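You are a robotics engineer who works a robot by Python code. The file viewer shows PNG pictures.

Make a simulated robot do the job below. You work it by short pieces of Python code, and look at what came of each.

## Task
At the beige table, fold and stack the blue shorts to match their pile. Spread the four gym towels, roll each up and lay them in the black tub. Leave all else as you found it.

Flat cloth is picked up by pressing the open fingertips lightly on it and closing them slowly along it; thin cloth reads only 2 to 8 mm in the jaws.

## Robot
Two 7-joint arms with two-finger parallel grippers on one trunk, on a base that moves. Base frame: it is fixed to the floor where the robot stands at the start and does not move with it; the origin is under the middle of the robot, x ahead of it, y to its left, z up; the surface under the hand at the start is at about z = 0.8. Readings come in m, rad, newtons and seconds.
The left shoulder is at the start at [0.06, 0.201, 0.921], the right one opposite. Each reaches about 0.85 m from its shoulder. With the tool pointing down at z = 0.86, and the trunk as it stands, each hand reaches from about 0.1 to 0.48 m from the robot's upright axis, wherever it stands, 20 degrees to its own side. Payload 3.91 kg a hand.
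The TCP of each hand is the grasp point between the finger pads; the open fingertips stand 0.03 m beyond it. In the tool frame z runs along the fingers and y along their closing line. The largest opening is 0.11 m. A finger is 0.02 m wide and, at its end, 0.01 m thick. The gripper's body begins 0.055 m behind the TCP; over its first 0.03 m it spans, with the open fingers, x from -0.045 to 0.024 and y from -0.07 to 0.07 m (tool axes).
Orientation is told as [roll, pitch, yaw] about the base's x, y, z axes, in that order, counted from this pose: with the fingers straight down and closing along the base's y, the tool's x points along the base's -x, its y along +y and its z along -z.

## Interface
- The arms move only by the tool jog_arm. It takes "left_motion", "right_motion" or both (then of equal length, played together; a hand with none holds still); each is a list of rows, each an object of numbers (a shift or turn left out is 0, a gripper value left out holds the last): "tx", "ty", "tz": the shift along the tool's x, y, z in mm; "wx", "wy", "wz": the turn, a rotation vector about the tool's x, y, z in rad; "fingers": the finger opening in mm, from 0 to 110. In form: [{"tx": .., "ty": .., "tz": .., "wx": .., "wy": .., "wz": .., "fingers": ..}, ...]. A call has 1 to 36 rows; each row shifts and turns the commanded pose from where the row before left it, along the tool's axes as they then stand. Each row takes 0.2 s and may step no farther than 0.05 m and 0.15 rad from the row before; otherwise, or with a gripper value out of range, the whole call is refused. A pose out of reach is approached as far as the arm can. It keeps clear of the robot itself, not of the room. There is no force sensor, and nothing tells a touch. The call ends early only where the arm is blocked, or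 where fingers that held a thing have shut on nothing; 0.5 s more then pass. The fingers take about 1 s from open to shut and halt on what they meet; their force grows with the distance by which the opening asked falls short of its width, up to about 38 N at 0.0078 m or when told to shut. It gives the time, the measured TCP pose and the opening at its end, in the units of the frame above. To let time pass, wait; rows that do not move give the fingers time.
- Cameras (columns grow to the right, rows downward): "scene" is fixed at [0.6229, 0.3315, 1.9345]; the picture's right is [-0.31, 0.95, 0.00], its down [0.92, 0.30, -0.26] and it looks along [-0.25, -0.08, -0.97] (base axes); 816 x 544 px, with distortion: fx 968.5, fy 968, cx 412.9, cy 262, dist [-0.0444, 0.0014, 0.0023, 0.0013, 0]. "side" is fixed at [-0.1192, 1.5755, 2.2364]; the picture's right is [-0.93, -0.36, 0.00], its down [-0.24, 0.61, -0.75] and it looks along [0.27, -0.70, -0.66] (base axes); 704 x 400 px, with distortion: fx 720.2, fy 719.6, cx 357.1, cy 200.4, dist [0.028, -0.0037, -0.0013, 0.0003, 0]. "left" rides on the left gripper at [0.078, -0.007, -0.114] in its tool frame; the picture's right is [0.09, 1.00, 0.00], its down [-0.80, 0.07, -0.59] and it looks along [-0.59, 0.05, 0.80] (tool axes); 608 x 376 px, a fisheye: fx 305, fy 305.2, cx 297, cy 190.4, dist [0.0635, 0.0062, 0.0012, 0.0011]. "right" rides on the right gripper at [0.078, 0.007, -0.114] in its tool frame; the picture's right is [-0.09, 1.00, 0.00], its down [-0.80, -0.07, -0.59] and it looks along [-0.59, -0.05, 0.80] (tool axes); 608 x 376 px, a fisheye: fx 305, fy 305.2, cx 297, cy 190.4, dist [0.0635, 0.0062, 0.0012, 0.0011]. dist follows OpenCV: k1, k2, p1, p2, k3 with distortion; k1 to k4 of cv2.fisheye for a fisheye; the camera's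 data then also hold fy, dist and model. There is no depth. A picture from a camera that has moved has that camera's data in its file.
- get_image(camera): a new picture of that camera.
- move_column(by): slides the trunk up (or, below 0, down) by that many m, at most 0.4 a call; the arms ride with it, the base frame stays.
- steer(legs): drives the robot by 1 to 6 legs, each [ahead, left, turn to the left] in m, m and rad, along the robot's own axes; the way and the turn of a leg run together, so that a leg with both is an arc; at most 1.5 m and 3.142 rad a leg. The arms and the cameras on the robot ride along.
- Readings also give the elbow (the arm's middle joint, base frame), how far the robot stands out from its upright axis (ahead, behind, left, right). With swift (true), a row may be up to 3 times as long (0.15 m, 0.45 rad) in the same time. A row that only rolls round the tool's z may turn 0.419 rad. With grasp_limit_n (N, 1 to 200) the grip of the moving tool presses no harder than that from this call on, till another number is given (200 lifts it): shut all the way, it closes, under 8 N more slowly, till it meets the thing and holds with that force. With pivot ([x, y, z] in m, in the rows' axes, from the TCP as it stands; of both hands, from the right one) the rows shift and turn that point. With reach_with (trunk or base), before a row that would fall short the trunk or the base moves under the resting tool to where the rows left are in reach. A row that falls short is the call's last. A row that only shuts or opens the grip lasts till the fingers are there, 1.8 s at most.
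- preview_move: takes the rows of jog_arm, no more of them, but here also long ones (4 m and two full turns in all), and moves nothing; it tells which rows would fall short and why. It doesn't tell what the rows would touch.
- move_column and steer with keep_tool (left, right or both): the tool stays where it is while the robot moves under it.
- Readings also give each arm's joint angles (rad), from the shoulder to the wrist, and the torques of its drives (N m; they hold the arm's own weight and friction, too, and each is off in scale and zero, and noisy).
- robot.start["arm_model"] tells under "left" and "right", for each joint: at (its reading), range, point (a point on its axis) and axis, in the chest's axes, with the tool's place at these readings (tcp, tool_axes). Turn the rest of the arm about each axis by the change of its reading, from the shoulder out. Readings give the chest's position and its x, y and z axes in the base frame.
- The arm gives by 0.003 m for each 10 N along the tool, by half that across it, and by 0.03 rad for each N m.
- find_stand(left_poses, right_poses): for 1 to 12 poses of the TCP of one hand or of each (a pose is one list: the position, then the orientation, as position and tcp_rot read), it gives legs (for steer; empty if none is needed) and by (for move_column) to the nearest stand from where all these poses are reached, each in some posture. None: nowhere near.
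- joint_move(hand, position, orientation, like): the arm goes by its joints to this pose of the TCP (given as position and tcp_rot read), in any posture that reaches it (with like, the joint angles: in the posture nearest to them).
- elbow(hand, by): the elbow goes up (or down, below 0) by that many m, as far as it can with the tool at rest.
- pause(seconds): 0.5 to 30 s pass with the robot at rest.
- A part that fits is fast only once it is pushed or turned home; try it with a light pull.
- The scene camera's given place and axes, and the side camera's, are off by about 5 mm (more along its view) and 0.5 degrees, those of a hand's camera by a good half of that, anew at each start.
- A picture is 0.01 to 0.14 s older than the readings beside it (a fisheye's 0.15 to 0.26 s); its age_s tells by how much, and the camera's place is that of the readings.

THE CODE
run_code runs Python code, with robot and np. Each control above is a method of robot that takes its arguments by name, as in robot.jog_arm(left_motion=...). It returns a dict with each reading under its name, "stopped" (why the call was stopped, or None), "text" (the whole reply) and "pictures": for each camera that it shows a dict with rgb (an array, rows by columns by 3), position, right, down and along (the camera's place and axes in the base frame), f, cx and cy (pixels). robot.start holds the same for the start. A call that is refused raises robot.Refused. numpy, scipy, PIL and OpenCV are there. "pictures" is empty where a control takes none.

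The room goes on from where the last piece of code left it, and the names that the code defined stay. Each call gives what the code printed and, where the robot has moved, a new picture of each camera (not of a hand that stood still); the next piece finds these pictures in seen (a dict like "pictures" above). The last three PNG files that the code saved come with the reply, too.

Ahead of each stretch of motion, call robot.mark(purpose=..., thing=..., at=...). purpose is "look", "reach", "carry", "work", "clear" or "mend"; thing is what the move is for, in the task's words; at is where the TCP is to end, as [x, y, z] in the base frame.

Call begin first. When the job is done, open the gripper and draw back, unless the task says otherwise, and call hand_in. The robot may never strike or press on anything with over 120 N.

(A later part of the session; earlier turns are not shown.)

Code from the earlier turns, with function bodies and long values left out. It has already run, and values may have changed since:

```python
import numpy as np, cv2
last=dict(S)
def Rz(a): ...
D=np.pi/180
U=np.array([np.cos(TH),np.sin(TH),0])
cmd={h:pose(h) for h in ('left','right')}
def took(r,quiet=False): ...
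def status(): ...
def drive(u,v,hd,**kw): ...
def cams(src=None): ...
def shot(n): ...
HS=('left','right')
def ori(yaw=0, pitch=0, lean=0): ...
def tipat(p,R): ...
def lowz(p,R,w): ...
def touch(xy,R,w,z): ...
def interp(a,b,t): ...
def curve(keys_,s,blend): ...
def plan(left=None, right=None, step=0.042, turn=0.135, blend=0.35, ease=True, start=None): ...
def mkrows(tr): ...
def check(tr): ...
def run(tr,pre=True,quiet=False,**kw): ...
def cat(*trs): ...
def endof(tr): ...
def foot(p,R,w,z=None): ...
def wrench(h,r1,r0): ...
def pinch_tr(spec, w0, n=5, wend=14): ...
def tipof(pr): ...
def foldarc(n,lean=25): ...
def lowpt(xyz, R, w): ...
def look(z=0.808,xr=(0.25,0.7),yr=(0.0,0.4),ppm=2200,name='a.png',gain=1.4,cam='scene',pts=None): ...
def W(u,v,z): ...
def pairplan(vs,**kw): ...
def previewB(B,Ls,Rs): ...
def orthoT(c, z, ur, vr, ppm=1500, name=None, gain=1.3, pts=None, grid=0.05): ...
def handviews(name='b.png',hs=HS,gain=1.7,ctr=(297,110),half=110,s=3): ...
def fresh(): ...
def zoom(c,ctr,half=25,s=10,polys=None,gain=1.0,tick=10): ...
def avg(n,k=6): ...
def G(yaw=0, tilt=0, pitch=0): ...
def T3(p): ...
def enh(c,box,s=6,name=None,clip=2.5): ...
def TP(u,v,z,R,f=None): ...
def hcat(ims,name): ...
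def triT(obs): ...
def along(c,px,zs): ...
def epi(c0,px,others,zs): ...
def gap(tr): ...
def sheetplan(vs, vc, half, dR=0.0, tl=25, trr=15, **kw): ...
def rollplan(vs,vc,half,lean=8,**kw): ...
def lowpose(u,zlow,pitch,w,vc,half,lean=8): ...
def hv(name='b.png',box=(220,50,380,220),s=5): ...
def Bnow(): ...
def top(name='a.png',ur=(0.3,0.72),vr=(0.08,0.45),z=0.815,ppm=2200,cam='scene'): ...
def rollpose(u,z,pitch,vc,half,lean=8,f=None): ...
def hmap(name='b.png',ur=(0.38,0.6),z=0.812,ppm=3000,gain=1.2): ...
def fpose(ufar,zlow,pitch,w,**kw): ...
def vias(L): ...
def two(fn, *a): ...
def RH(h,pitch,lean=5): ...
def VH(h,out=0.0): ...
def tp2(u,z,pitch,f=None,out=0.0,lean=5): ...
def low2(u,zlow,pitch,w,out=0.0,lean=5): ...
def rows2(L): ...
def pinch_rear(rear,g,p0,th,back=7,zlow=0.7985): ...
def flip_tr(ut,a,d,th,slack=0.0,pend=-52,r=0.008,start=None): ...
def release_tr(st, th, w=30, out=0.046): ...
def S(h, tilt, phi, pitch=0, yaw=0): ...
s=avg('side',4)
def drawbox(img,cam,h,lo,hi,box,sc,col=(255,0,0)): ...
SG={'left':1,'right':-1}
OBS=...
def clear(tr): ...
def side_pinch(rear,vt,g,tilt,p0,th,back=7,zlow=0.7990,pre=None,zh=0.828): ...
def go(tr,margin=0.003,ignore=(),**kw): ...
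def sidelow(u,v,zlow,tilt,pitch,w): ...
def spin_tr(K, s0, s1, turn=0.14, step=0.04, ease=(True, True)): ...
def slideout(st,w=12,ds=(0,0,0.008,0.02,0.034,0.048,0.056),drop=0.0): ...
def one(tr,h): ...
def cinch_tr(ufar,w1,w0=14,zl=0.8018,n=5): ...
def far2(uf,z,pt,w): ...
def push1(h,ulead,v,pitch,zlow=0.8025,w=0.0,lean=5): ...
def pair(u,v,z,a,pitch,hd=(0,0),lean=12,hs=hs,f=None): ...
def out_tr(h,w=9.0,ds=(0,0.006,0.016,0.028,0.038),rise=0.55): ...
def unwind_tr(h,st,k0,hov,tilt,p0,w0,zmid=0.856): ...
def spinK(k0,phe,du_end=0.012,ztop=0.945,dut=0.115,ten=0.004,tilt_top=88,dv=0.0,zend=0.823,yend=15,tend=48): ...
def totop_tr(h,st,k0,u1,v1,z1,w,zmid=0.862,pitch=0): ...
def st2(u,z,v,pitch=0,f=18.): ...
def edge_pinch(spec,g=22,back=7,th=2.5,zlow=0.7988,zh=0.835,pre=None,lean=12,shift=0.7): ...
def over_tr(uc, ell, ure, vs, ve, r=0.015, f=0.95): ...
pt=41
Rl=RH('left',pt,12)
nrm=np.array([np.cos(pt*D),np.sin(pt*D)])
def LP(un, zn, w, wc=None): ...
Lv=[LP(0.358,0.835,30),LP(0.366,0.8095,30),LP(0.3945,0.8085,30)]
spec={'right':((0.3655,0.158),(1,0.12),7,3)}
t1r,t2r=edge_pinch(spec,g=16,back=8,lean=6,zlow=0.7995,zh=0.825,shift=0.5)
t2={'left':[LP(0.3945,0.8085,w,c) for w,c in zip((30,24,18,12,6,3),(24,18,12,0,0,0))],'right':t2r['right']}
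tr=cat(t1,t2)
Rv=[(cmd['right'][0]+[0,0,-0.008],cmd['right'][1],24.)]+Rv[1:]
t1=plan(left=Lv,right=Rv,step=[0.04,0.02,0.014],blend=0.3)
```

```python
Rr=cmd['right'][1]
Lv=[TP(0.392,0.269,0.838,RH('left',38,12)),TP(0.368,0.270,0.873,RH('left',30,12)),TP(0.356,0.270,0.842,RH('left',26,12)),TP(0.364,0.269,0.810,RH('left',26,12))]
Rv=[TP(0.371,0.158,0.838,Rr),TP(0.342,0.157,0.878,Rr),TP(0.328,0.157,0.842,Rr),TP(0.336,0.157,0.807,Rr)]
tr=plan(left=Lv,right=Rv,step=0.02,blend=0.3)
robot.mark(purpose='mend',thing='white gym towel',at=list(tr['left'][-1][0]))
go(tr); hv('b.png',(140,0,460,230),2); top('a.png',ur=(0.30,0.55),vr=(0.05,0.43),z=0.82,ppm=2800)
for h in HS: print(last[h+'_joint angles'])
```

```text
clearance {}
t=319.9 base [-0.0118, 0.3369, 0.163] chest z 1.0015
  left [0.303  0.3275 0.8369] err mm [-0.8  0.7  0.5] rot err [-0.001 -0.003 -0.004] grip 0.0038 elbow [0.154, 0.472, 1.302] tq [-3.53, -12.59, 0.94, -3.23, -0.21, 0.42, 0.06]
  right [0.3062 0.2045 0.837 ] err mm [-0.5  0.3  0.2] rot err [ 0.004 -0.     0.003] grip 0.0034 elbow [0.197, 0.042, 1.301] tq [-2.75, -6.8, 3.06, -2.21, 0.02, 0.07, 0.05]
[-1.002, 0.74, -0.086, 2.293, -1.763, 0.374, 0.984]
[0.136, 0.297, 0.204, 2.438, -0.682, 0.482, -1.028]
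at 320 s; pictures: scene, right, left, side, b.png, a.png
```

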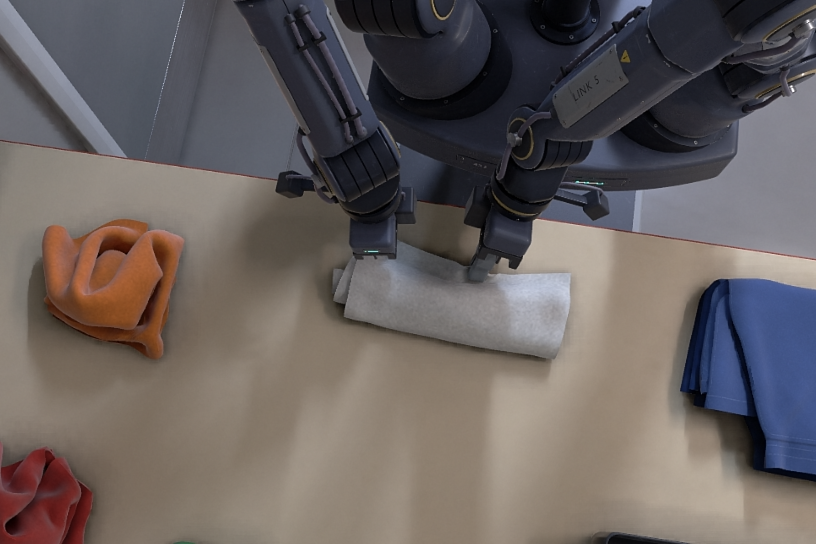

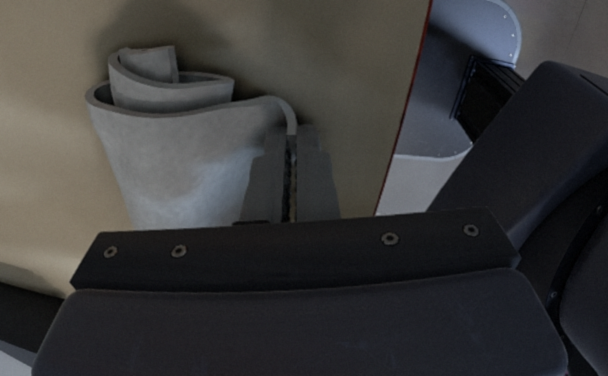

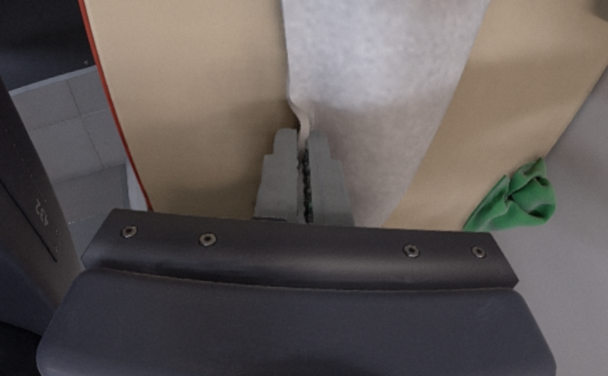

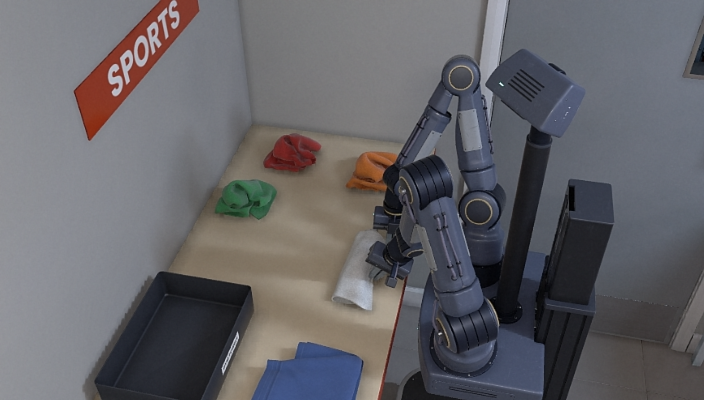

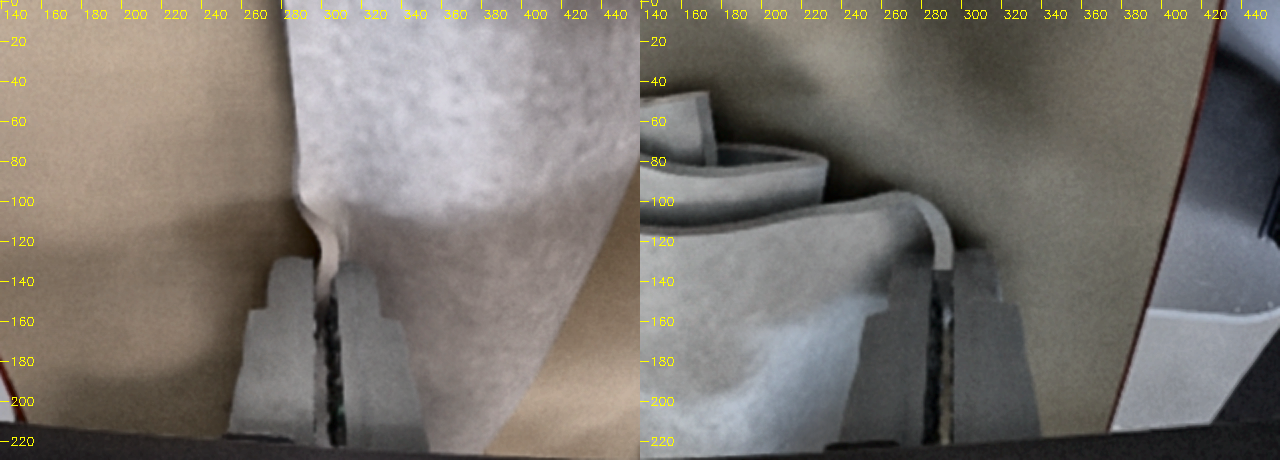

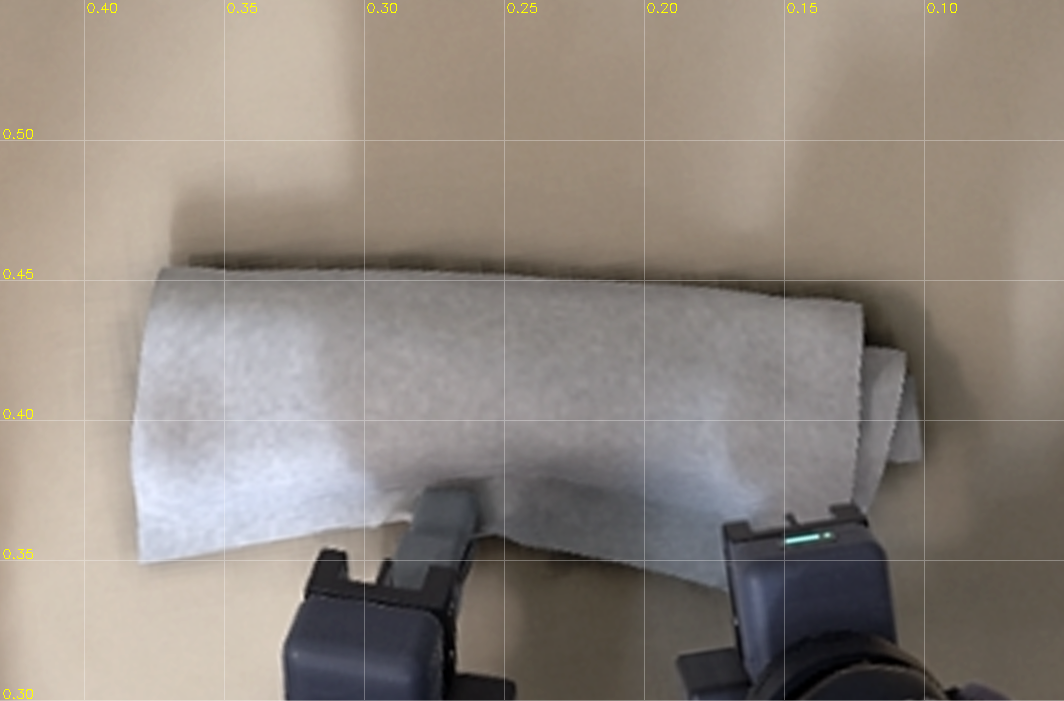

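```python
def LR(uL,uR,z,pl,pr,dv=0,f=None): return (TP(uL,0.269+dv,z,RH('left',pl,10),f),TP(uR,0.157+dv,z,RH('right',pr,6),f))
Vs=[LR(0.365,0.345,0.865,20,3),LR(0.43,0.425,0.905,10,0),LR(0.52,0.53,0.875,2,0,-0.003),LR(0.575,0.587,0.822,0,0,-0.006),LR(0.60,0.614,0.812,0,0,-0.008),LR(0.660,0.675,0.810,2,2,-0.012)]
tr=plan(**vias(Vs),step=0.032)
e=endof(tr)
rel={h:[(e[h][0],e[h][1],24.),(e[h][0]+U*0.004,e[h][1],24.)] for h in HS}
upp=plan(**{h:[(e[h][0]+U*0.012+[0,0,0.012],e[h][1],24.),(e[h][0]+U*0.004+[0,0,0.045],e[h][1],24.)] for h in HS},start=endof(rel),step=0.03)
robot.mark(purpose='mend',thing='white gym towel',at=list(tr['left'][-1][0]))
go(cat(tr,rel,upp)); hv('b.png',(60,0,560,230),1); top('a.png',ur=(0.40,0.72),vr=(0.05,0.43),z=0.812,ppm=2600)
for h in HS: print(last[h+'_joint angles'])
```

```text
clearance {('right', 'green'): (0.022, 13)}
t=324.8 base [-0.0118, 0.3369, 0.163] chest z 1.0012
  left [0.6133 0.3624 0.8844] err mm [-0.5 -0.3 -0.1] rot err [ 0.002 -0.002 -0.002] grip 0.0244 elbow [0.326, 0.541, 1.142] tq [-9.22, -27.34, 2.87, -5.33, 0.18, -0.05, 0.0]
  right [0.6469 0.2457 0.8854] err mm [-0.5 -0.5  0.6] rot err [ 0.001  0.    -0.001] grip 0.0244 elbow [0.365, 0.104, 1.179] tq [-7.21, -16.78, 5.03, -4.57, 0.22, 0.02, 0.1]
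[-0.316, 1.229, 0.34, 0.754, -0.524, 1.264, -0.958]
[0.08, 0.948, 0.243, 0.998, -0.471, 1.223, -1.353]
at 325 s; pictures: scene, right, left, side, b.png, a.png
```

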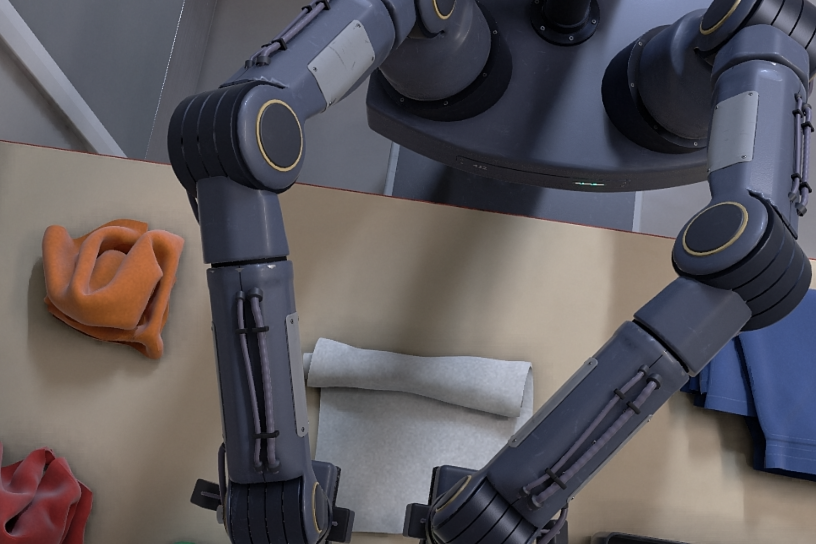

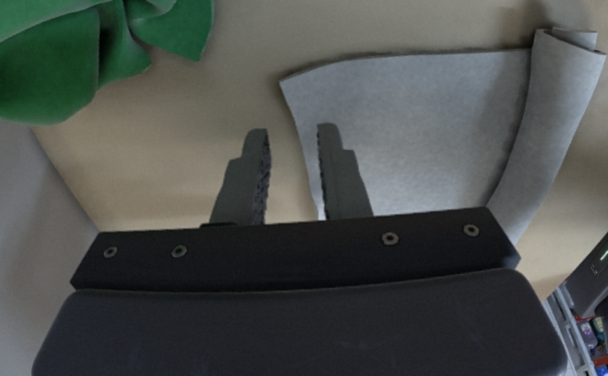

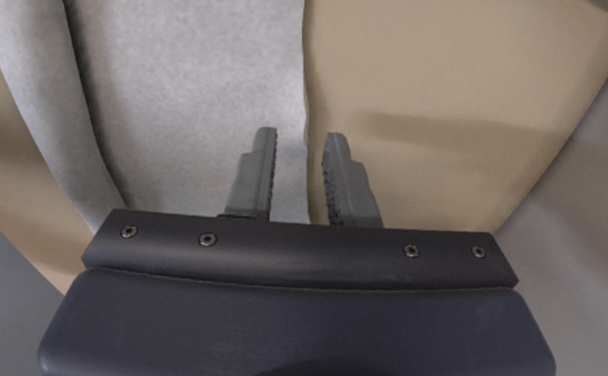

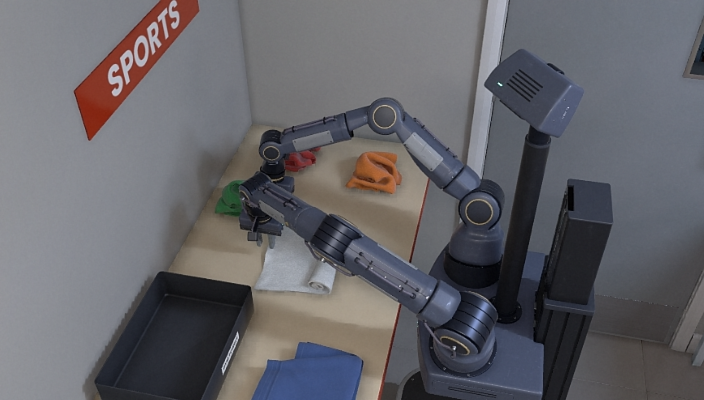

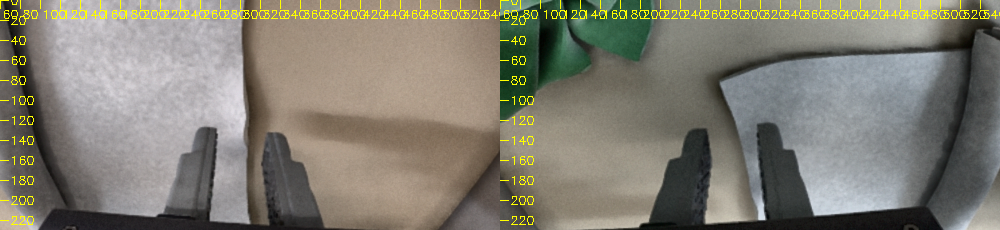

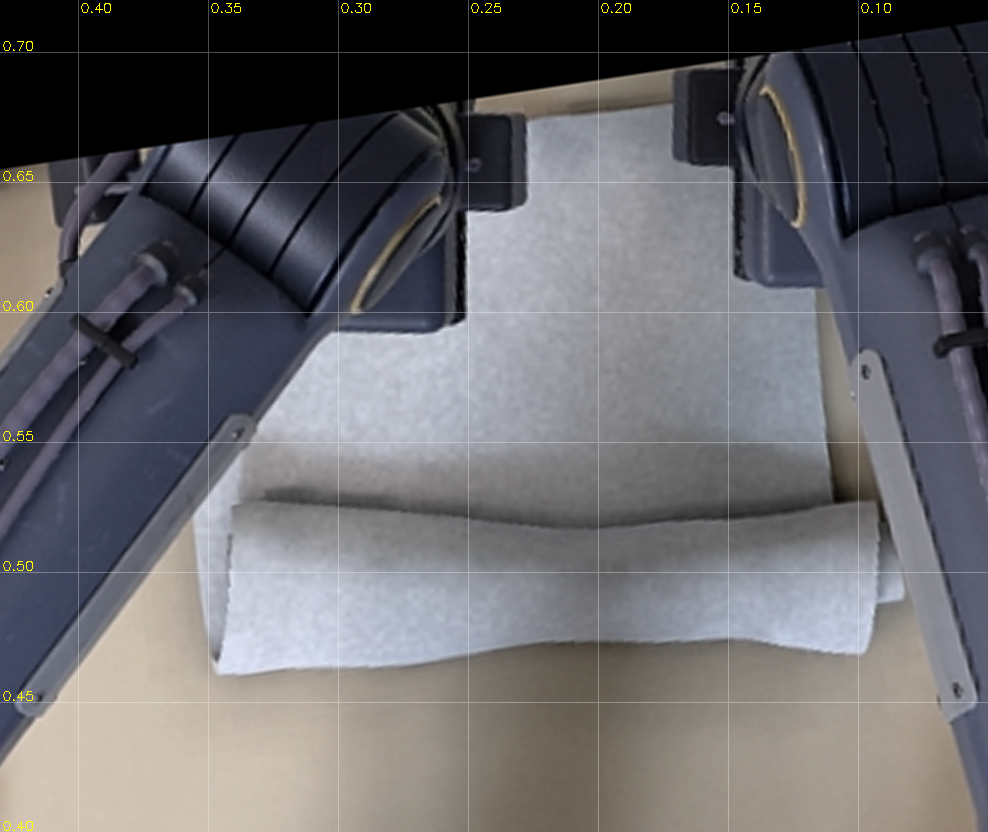

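```python
del OBS['pile'],OBS['pile2']
OBS['pileA']=((0.335,0.485),(0.523,0.78),0.832); OBS['pileB']=((0.324,0.49),(0.54,0.78),0.851); OBS['pileC']=((0.324,0.558),(0.58,0.78),0.851)
YAW=[0,0]; vt=np.array([0.323,0.126]); rear=np.array([0.462,0.472]); gg=np.array([33,30.])
t1,t2,ut=side_pinch(rear,vt,gg,50,13,10,back=8,zlow=0.7995,zh=0.838,pre=[(TP(0.56,0.31,0.872,S('left',30,0,6),42.),TP(0.57,0.135,0.872,S('right',30,0,6),40.))])
tr=cat(t1,t2); print(clear(tr),check(tr)[:400])
w0=(gg+8)/np.cos(13*D); uc=rear+(gg-8)/2000-0.002
ta=plan(**vias([(TP(0.56,0.31,0.872,S('left',30,0,6),42.),TP(0.57,0.135,0.872,S('right',30,0,6),40.)),sidelow(uc,vt,0.836,50,13,w0)]))
robot.mark(purpose='reach',thing='white gym towel',at=list(ta['left'][-1][0]))
go(ta); hv('b.png',(180,20,440,240),3); top('a.png',ur=(0.40,0.72),vr=(0.05,0.43),z=0.812,ppm=2600)
for h in HS: print(last[h+'_joint angles'])
```

```text
{('left', 'pileA'): (0.013, 8), ('left', 'table'): (0.025, 11), ('right', 'orange'): (0.009, 6), ('right', 'table'): (0.025, 11)} every row is in reach
clearance {('right', 'orange'): (0.009, 6)}
t=326.7 base [-0.0118, 0.3369, 0.163] chest z 1.0013
  left [0.4076 0.4159 0.8688] err mm [-0.7  0.9  0.2] rot err [-0.004 -0.002 -0.   ] grip 0.0423 elbow [0.199, 0.787, 1.157] tq [-6.77, -16.4, 5.72, -2.05, 0.18, -0.21, 0.02]
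  right [0.454  0.1763 0.8695] err mm [-0.7 -0.   1.3] rot err [ 0.001 -0.001 -0.005] grip 0.0403 elbow [0.225, -0.094, 1.188] tq [-3.92, -11.88, 7.15, -2.32, 0.77, 0.44, 0.11]
[0.586, 0.871, 0.857, 2.065, -0.332, 0.253, -1.395]
[1.052, 0.668, 0.77, 1.861, 0.141, 0.831, -2.192]
at 327 s; pictures: scene, right, left, side, b.png, a.png
```

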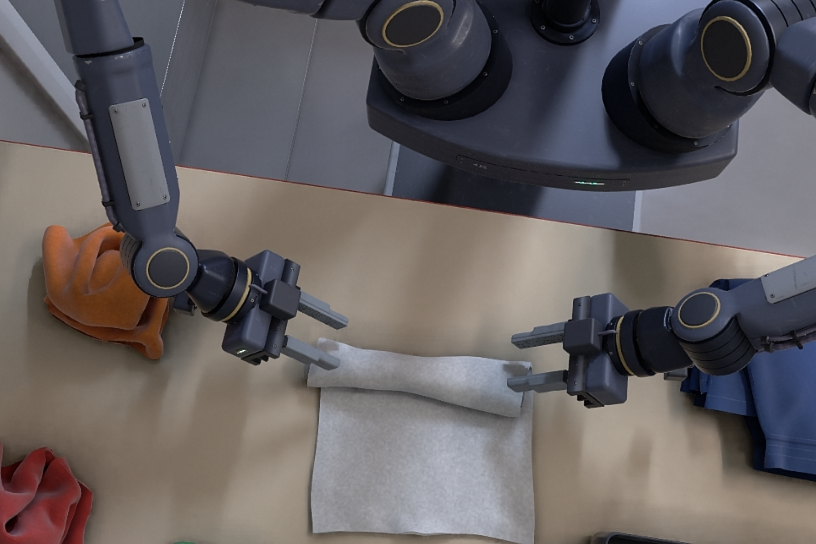

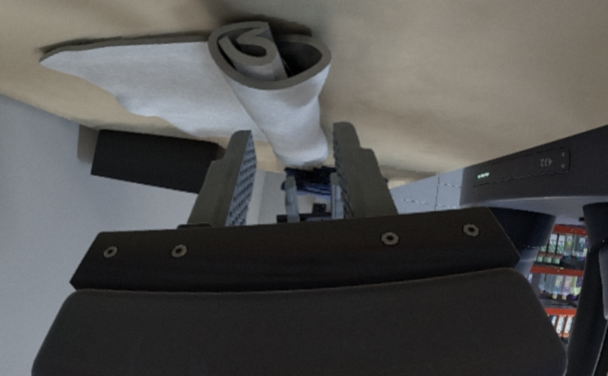

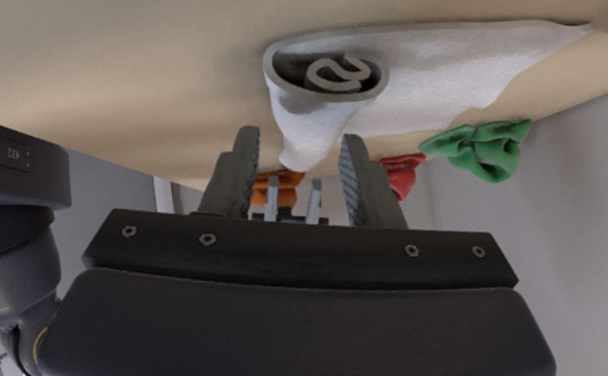

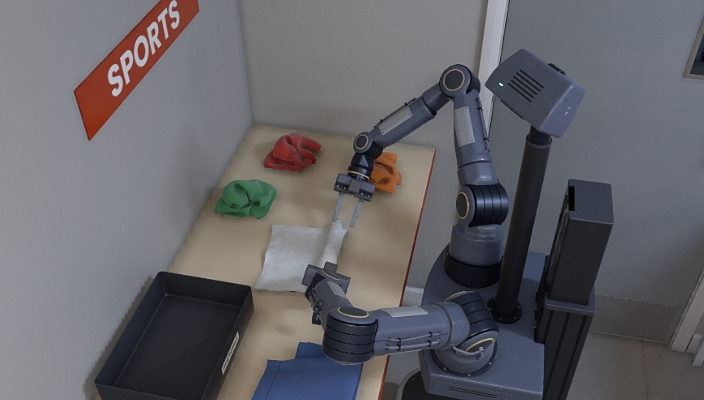

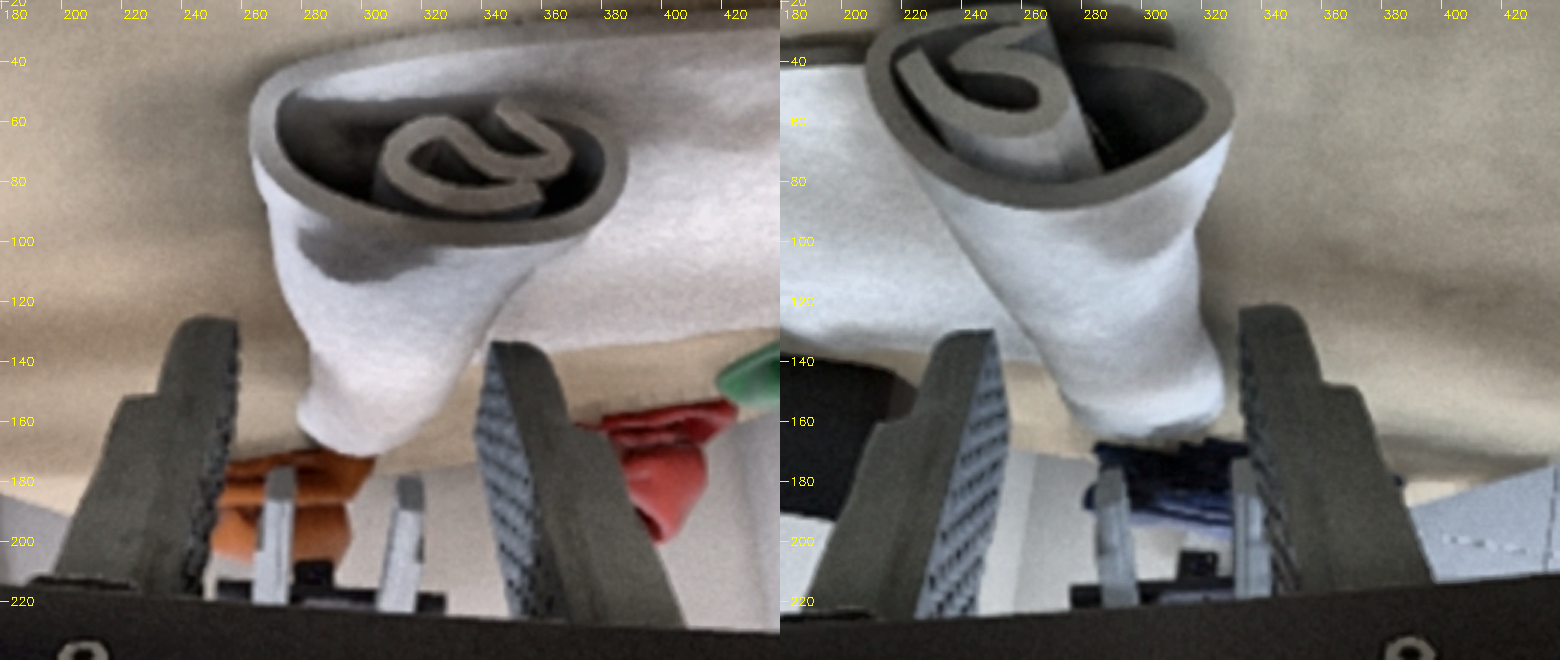

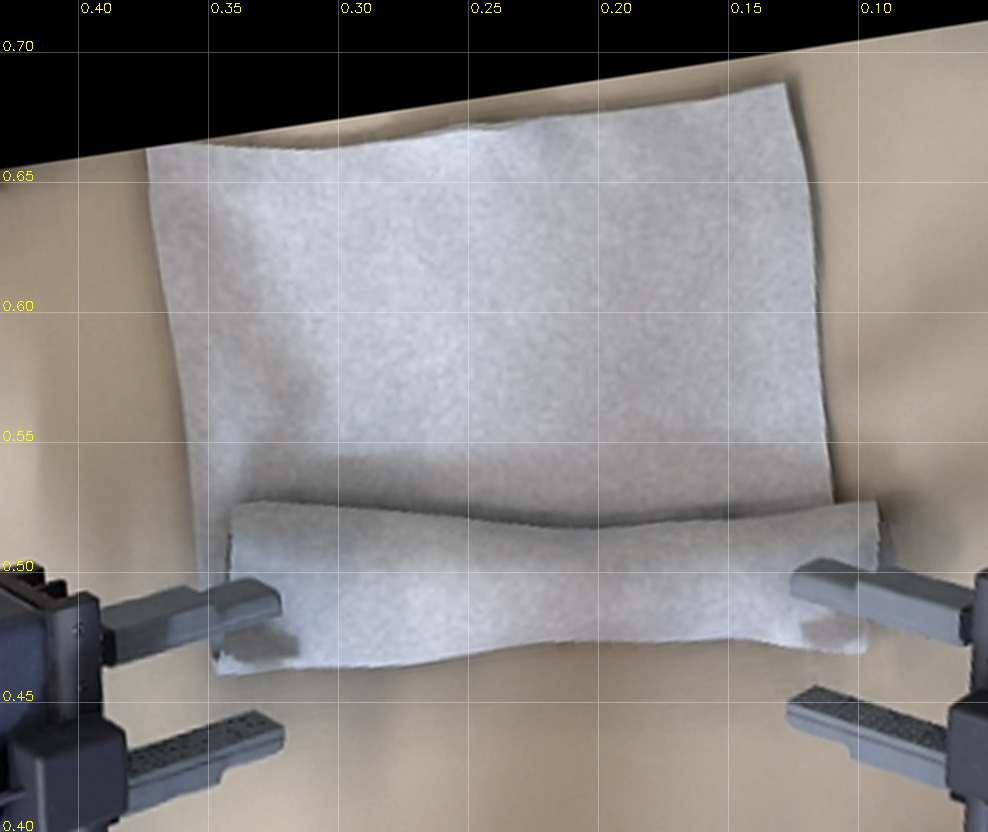

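```python
gg=np.array([37,34.])
t1,t2,ut=side_pinch(rear,vt,gg,50,13,10,back=9,zlow=0.8005,zh=0.828)
robot.mark(purpose='reach',thing='white gym towel',at=list(t2['left'][-1][0]))
go(cat(t1,t2)); hv('b.png',(220,50,380,220),4); top('a.png',ur=(0.40,0.72),vr=(0.05,0.43),z=0.812,ppm=2600)
for h in HS: print(last[h+'_joint angles'])
K=spinK([(50,13,0),(50,13,0)],(325,340),du_end=[-0.02,-0.025],ztop=0.925,dut=0.03,zend=0.828,ten=0.003,yend=12)
tr=spin_tr(K,0,5); print(len(tr['left']),clear(tr),check(tr)[:400])
```

```text
clearance {('left', 'pileA'): (0.013, 2), ('left', 'table'): (0.026, 5), ('right', 'orange'): (0.009, 0), ('right', 'table'): (0.026, 5)}
t=328.9 base [-0.0118, 0.3369, 0.163] chest z 1.0014
  left [0.4243 0.4185 0.8353] err mm [-1.4  0.8  3.8] rot err [-0.008 -0.009 -0.001] grip 0.0095 elbow [0.219, 0.789, 1.125] tq [-4.53, -15.77, 1.43, -1.46, -0.2, 0.09, 0.08]
  right [0.4685 0.1789 0.8356] err mm [-2.1  0.1  4.1] rot err [ 0.017 -0.007 -0.001] grip 0.0092 elbow [0.248, -0.101, 1.155] tq [-1.56, -11.0, 1.49, -2.17, -1.38, -1.39, 0.11]
[0.576, 0.983, 0.803, 1.991, -0.382, 0.241, -1.438]
[1.018, 0.791, 0.728, 1.794, 0.098, 0.798, -2.217]
47 {('left', 'pileA'): (0.016, 0), ('left', 'pileB'): (0.027, 1), ('left', 'pileC'): (0.028, 25), ('right', 'orange'): (0.005, 43)} left hand would fall short: row 24 (row 24: joint 7 at its end (1 is at the shoulder); short by 0.008 m and 0.087 rad; another posture of the arm reaches the last pose; with reach_with the robot looks for a place from which the rows are in reach)
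right hand would fall short: row 24 (row 24: joint 6, 7 at its end (1 is at the shoulder); short by 0.009 m and 0.105 rad; another posture of the arm rea
at 329 s; pictures: scene, right, left, side, b.png, a.png
```

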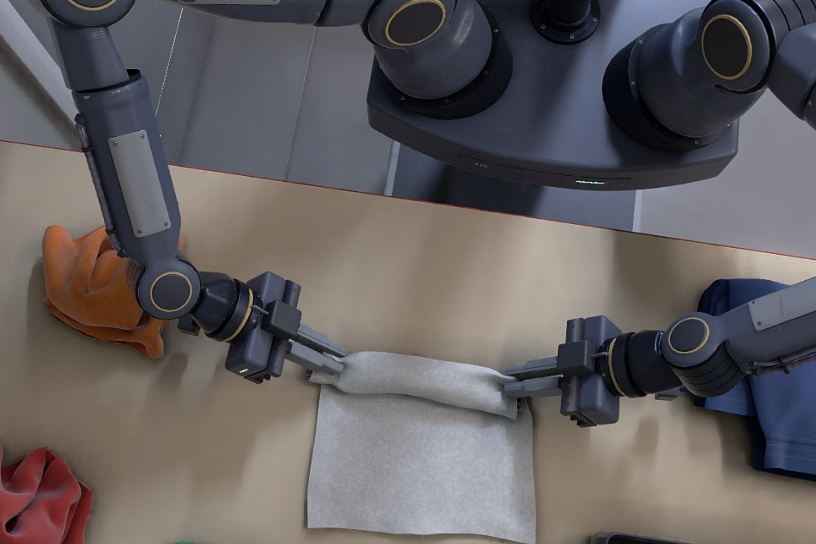

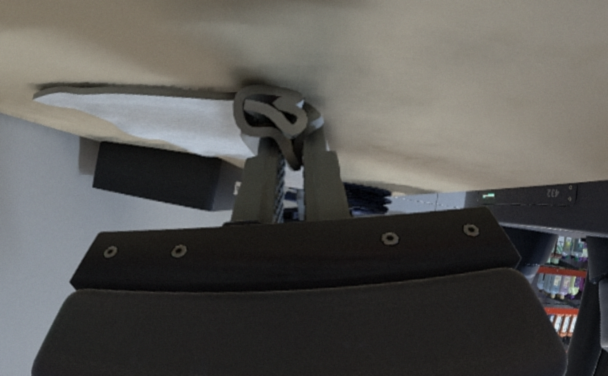

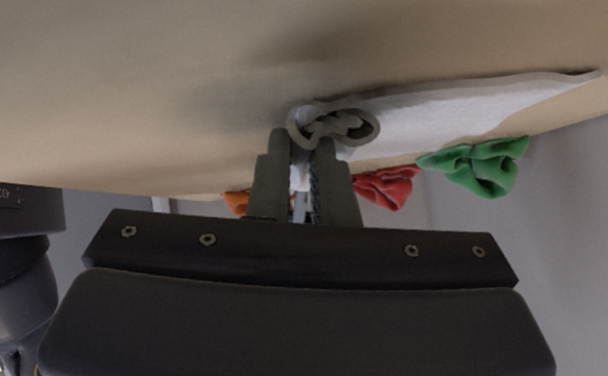

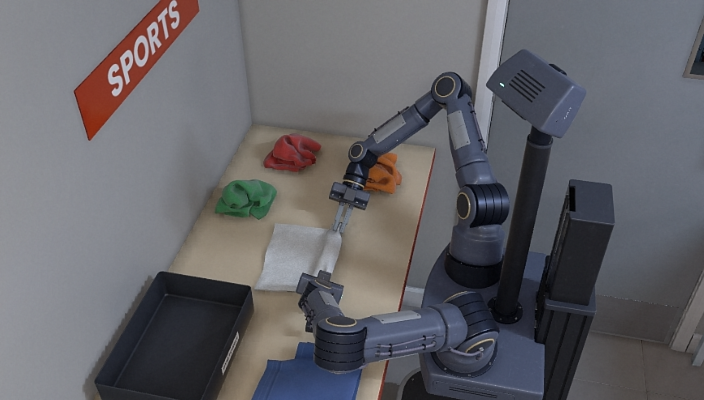

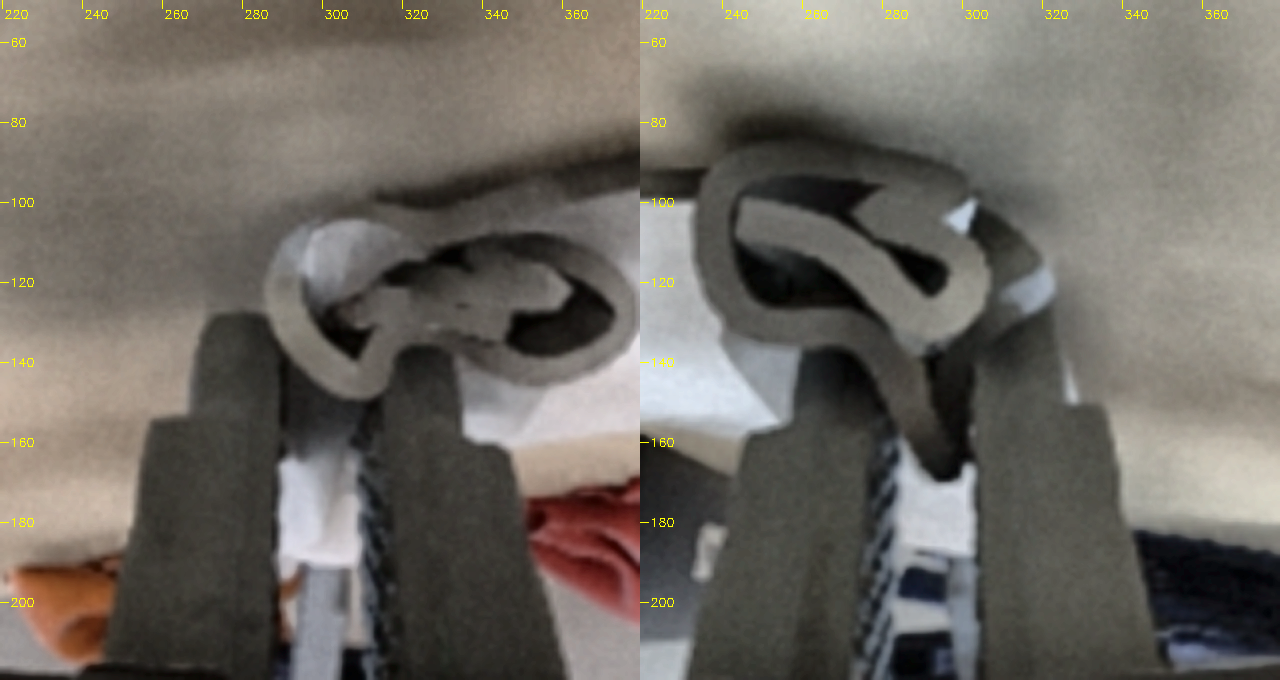

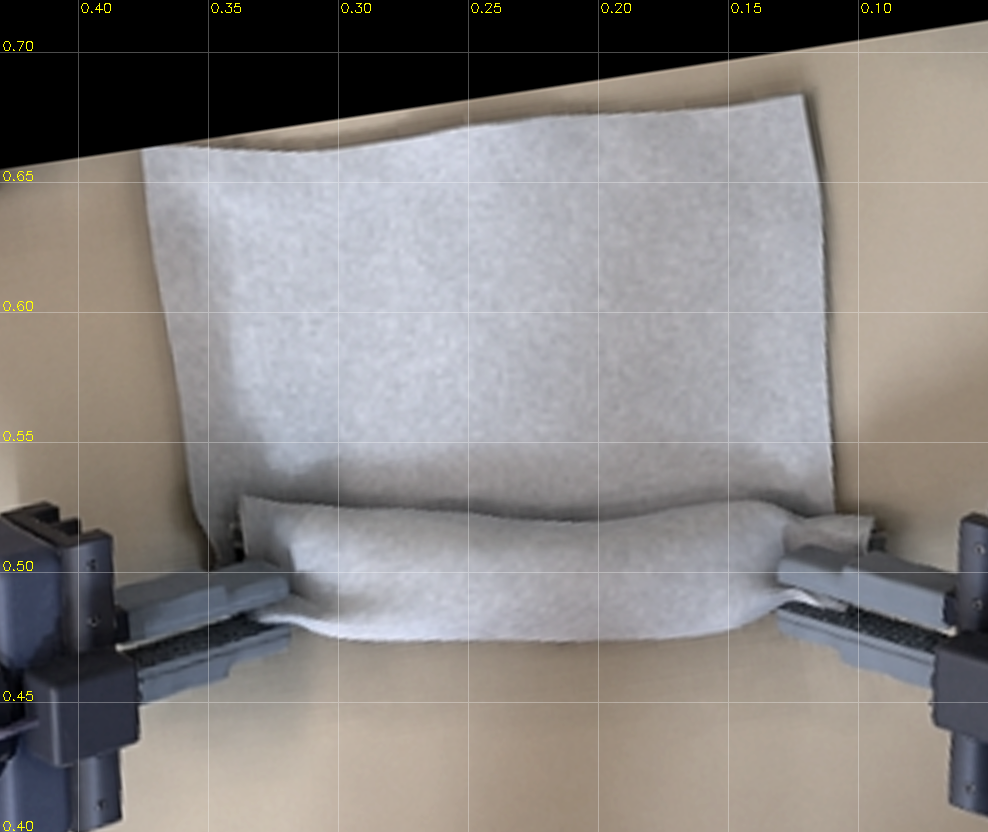

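```python
for phe,du in (((325,338),-0.07),((320,330),-0.07),((312,322),-0.07),((305,315),-0.07)):
    K=spinK([(50,13,0),(50,13,0)],phe,du_end=[du,du-0.005],ztop=0.925,dut=0.02,zend=0.828,ten=0.003,yend=12,dv=0.004,tend=47)
    tr=spin_tr(K,0,5); t=check(tr); print(phe,len(tr['left']),clear(tr),t[:200])
    if 'every row is in reach' in t: break
robot.mark(purpose='work',thing='white gym towel',at=list(tr['left'][-1][0]))
go(tr)
for h in HS: print(last[h+'_joint angles'])
hv('b.png',(200,30,420,230),3); top('a.png',ur=(0.34,0.58),vr=(0.05,0.43),z=0.818,ppm=2600)
```

```text
(325, 338) 47 {('left', 'pileA'): (0.016, 0), ('left', 'pileB'): (0.028, 1), ('left', 'pileC'): (0.028, 25), ('right', 'orange'): (0.005, 1)} every row is in reach
clearance {('left', 'pileA'): (0.016, 0), ('left', 'pileB'): (0.028, 1), ('left', 'pileC'): (0.028, 25), ('right', 'orange'): (0.005, 1)}
t=339.3 base [-0.0118, 0.3369, 0.161] chest z 1.0009
  left [0.3559 0.4118 0.8477] err mm [ 0.3  0.5 -0.8] rot err [-0.002 -0.007 -0.003] grip 0.0043 elbow [0.2, 0.664, 1.261] tq [-4.46, -15.28, 1.84, -2.05, 0.15, 0.33, 0.11]
  right [0.3958 0.1718 0.8489] err mm [0.  1.3 0.4] rot err [ 0.001 -0.009  0.   ] grip 0.0043 elbow [0.317, 0.197, 1.239] tq [-3.38, -9.23, -3.4, -1.94, 0.45, 0.34, 0.16]
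[-0.035, 0.623, 0.091, 2.248, 1.447, 0.387, 2.985]
[-0.363, 0.864, -1.215, 2.08, 1.248, 1.426, 3.002]
at 340 s; pictures: scene, right, left, side, b.png, a.png
```

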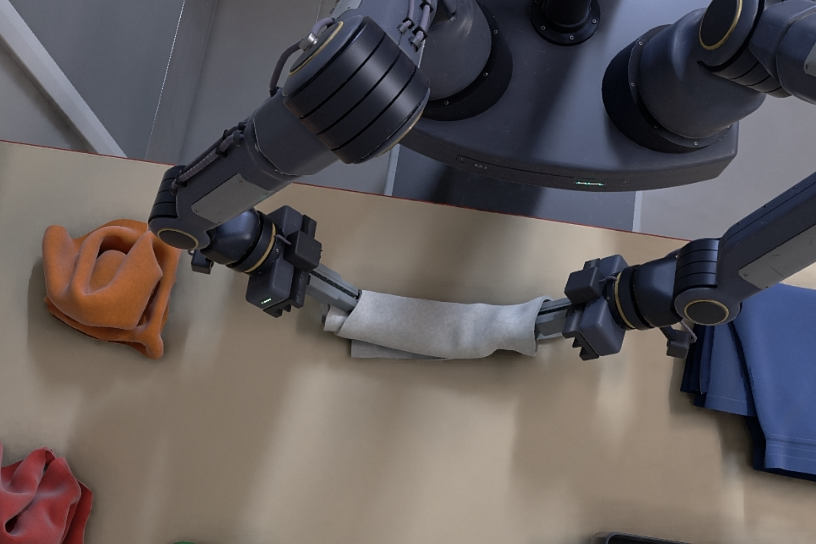

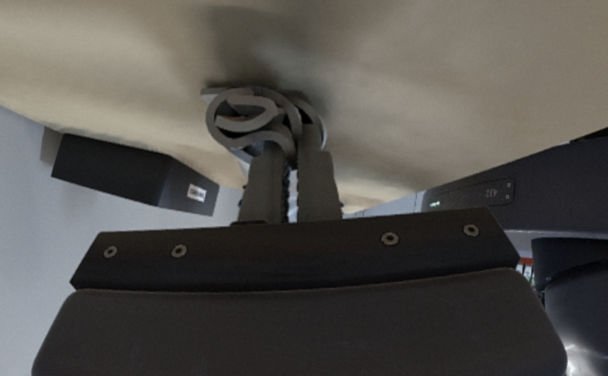

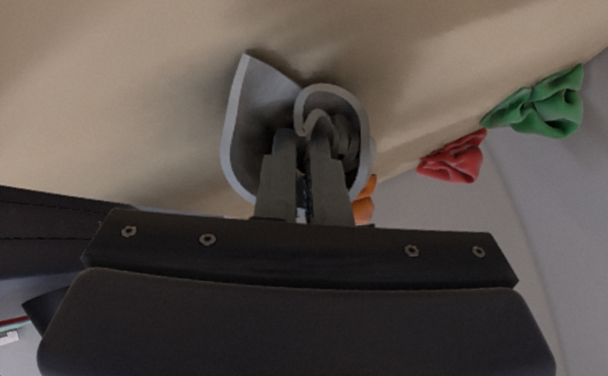

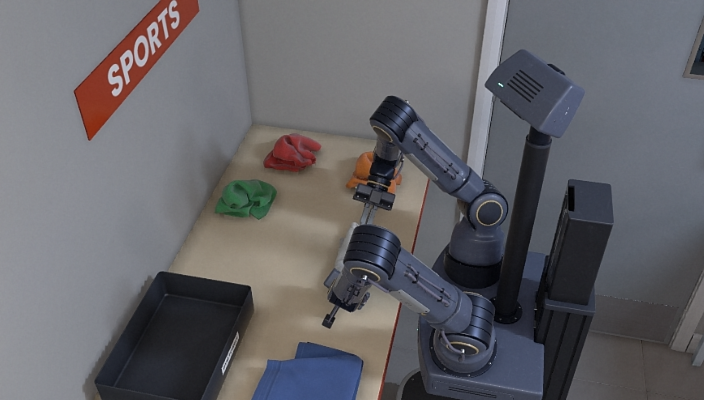

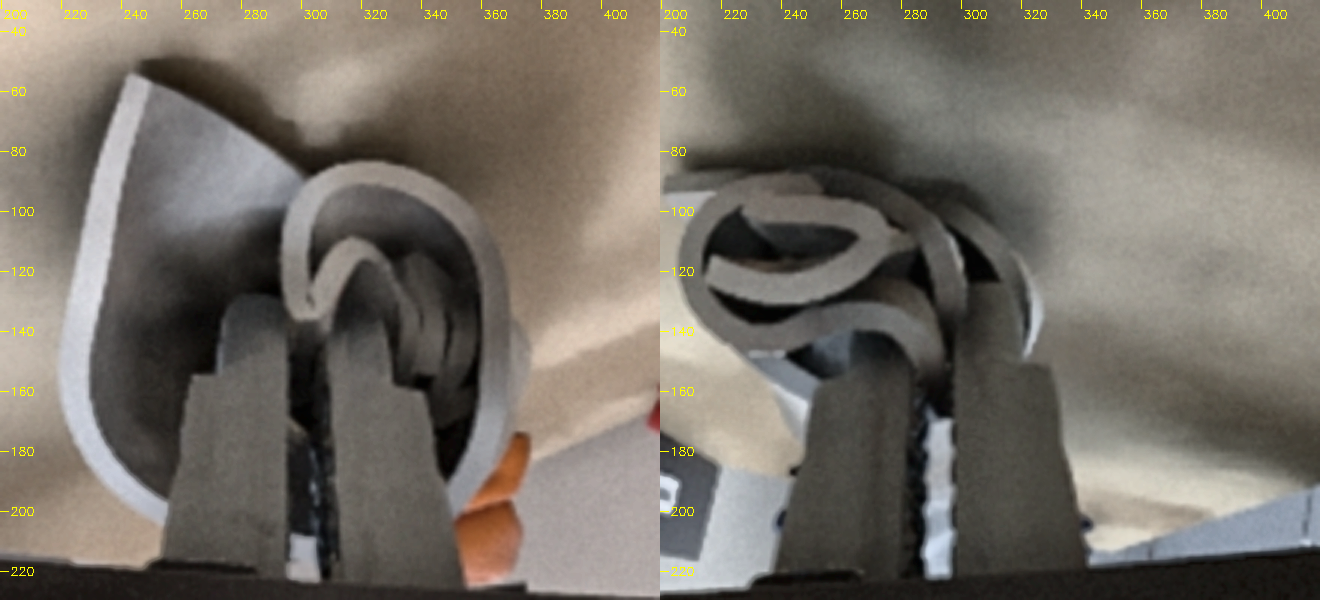

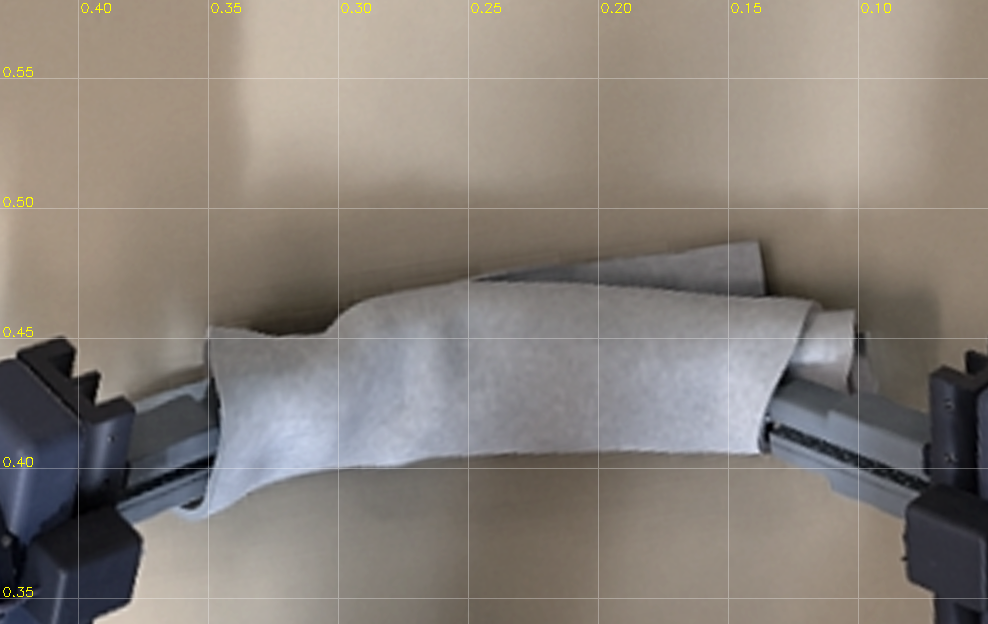

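```python
t1=out_tr('left',w=10.0,ds=(0,0.007,0.02,0.035,0.05),rise=0.7)
t2=totop_tr('left',endof(t1),(325,47,0,12),0.437,0.252,0.858,84,zmid=0.878)
robot.mark(purpose='reach',thing='white gym towel',at=list(t2['left'][-1][0]))
print(check(cat(t1,t2))[:200])
go(t1,quiet=True); go(t2,swift=True)
print(last['left_joint angles'])
enh(shot('left'),(120,0,480,240),3,'b.png',clip=1.5); top('a.png',ur=(0.34,0.58),vr=(0.05,0.43),z=0.818,ppm=2600)
s=avg('side',5); enh(s,(80,255,270,400),6,'c.png',clip=3)
```

```text
left hand would fall short: row 6 (row 6: joint 7 at its end (1 is at the shoulder); short by 0.014 m and 0.017 rad; another posture of the arm reaches the last pose; with reach_with the robot looks f
clearance {('left', 'pileB'): (0.026, 3)}
NOT RUN: left hand would fall short: row 6 (row 6: joint 7 at its end (1 is at the shoulder); short by 0.014 m and 0.017 rad; another posture of the arm reaches the last pose; with reach_with the robot looks for a place from which the rows are in reach)
Traceback (most recent call last):
  File "code132", line 6, in <module>
    go(t1,quiet=True); go(t2,swift=True)
    ~~^^^^^^^^^^^^^^^
  File "code82", line 11, in go
    return run(tr,**kw)
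  File "code13", line 58, in run
    if 'every row is in reach' not in t: print('NOT RUN:',t); raise RuntimeError('preview')
                                                              ^^^^^^^^^^^^^^^^^^^^^^^^^^^^^
RuntimeError: preview
at 341 s; pictures: scene, side
```

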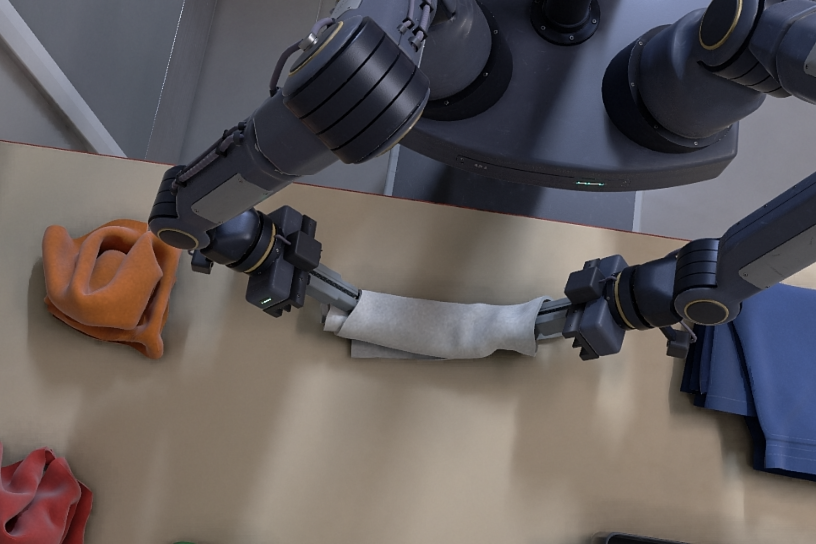

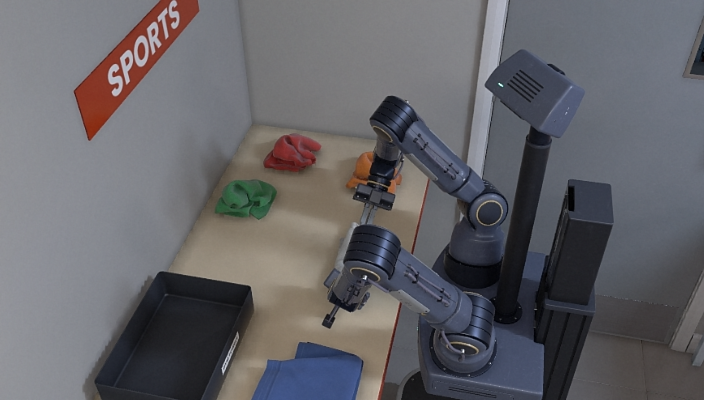

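```python
def out_tr(h,w=9.0,ds=(0,0.006,0.016,0.028,0.038),rise=0.55,back=0):
    p,R=cmd[h]; a=-R[:,2].copy(); a[2]*=rise; a/=np.linalg.norm(a)
    return {h:[(p,R,w)]+[(p+a*d,R@Rz(SG[h]*back*D*d/ds[-1]),w) for d in ds]}
t1=out_tr('left',w=10.0,ds=(0,0.007,0.02,0.035,0.05),rise=0.7,back=15)
t2=totop_tr('left',endof(t1),(310,47,0,12),0.437,0.252,0.858,84,zmid=0.878)
robot.mark(purpose='reach',thing='white gym towel',at=list(t2['left'][-1][0]))
print(check(cat(t1,t2))[:200])
go(t1,quiet=True); go(t2,swift=True)
print(last['left_joint angles'])
enh(shot('left'),(120,0,480,240),3,'b.png',clip=1.5); top('a.png',ur=(0.34,0.58),vr=(0.05,0.43),z=0.818,ppm=2600)
s=avg('side',5); enh(s,(80,255,270,400),6,'c.png',clip=3)
```

```text
every row is in reach
clearance {('left', 'pileB'): (0.028, 2)}
clearance {}
t=351.8 base [-0.0118, 0.3369, 0.163] chest z 1.0015
  left [0.3919 0.32   0.8877] err mm [ 0.1  0.2 -0.2] rot err [ 0.003  0.001 -0.005] grip 0.0844 elbow [0.265, 0.591, 1.228] tq [-6.72, -19.84, 3.94, -3.79, 0.11, -0.05, 0.05]
  right [0.3959 0.171  0.8486] err mm [0.1 0.5 0.1] rot err [-0.001 -0.008  0.002] grip 0.0043 elbow [0.317, 0.196, 1.239] tq [-4.03, -9.02, -2.77, -1.76, 0.28, 0.86, 0.2]
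[-0.284, 0.883, 0.602, 1.682, -0.777, 1.042, -0.307]
at 352 s; pictures: scene, left, side, b.png, a.png, c.png
```

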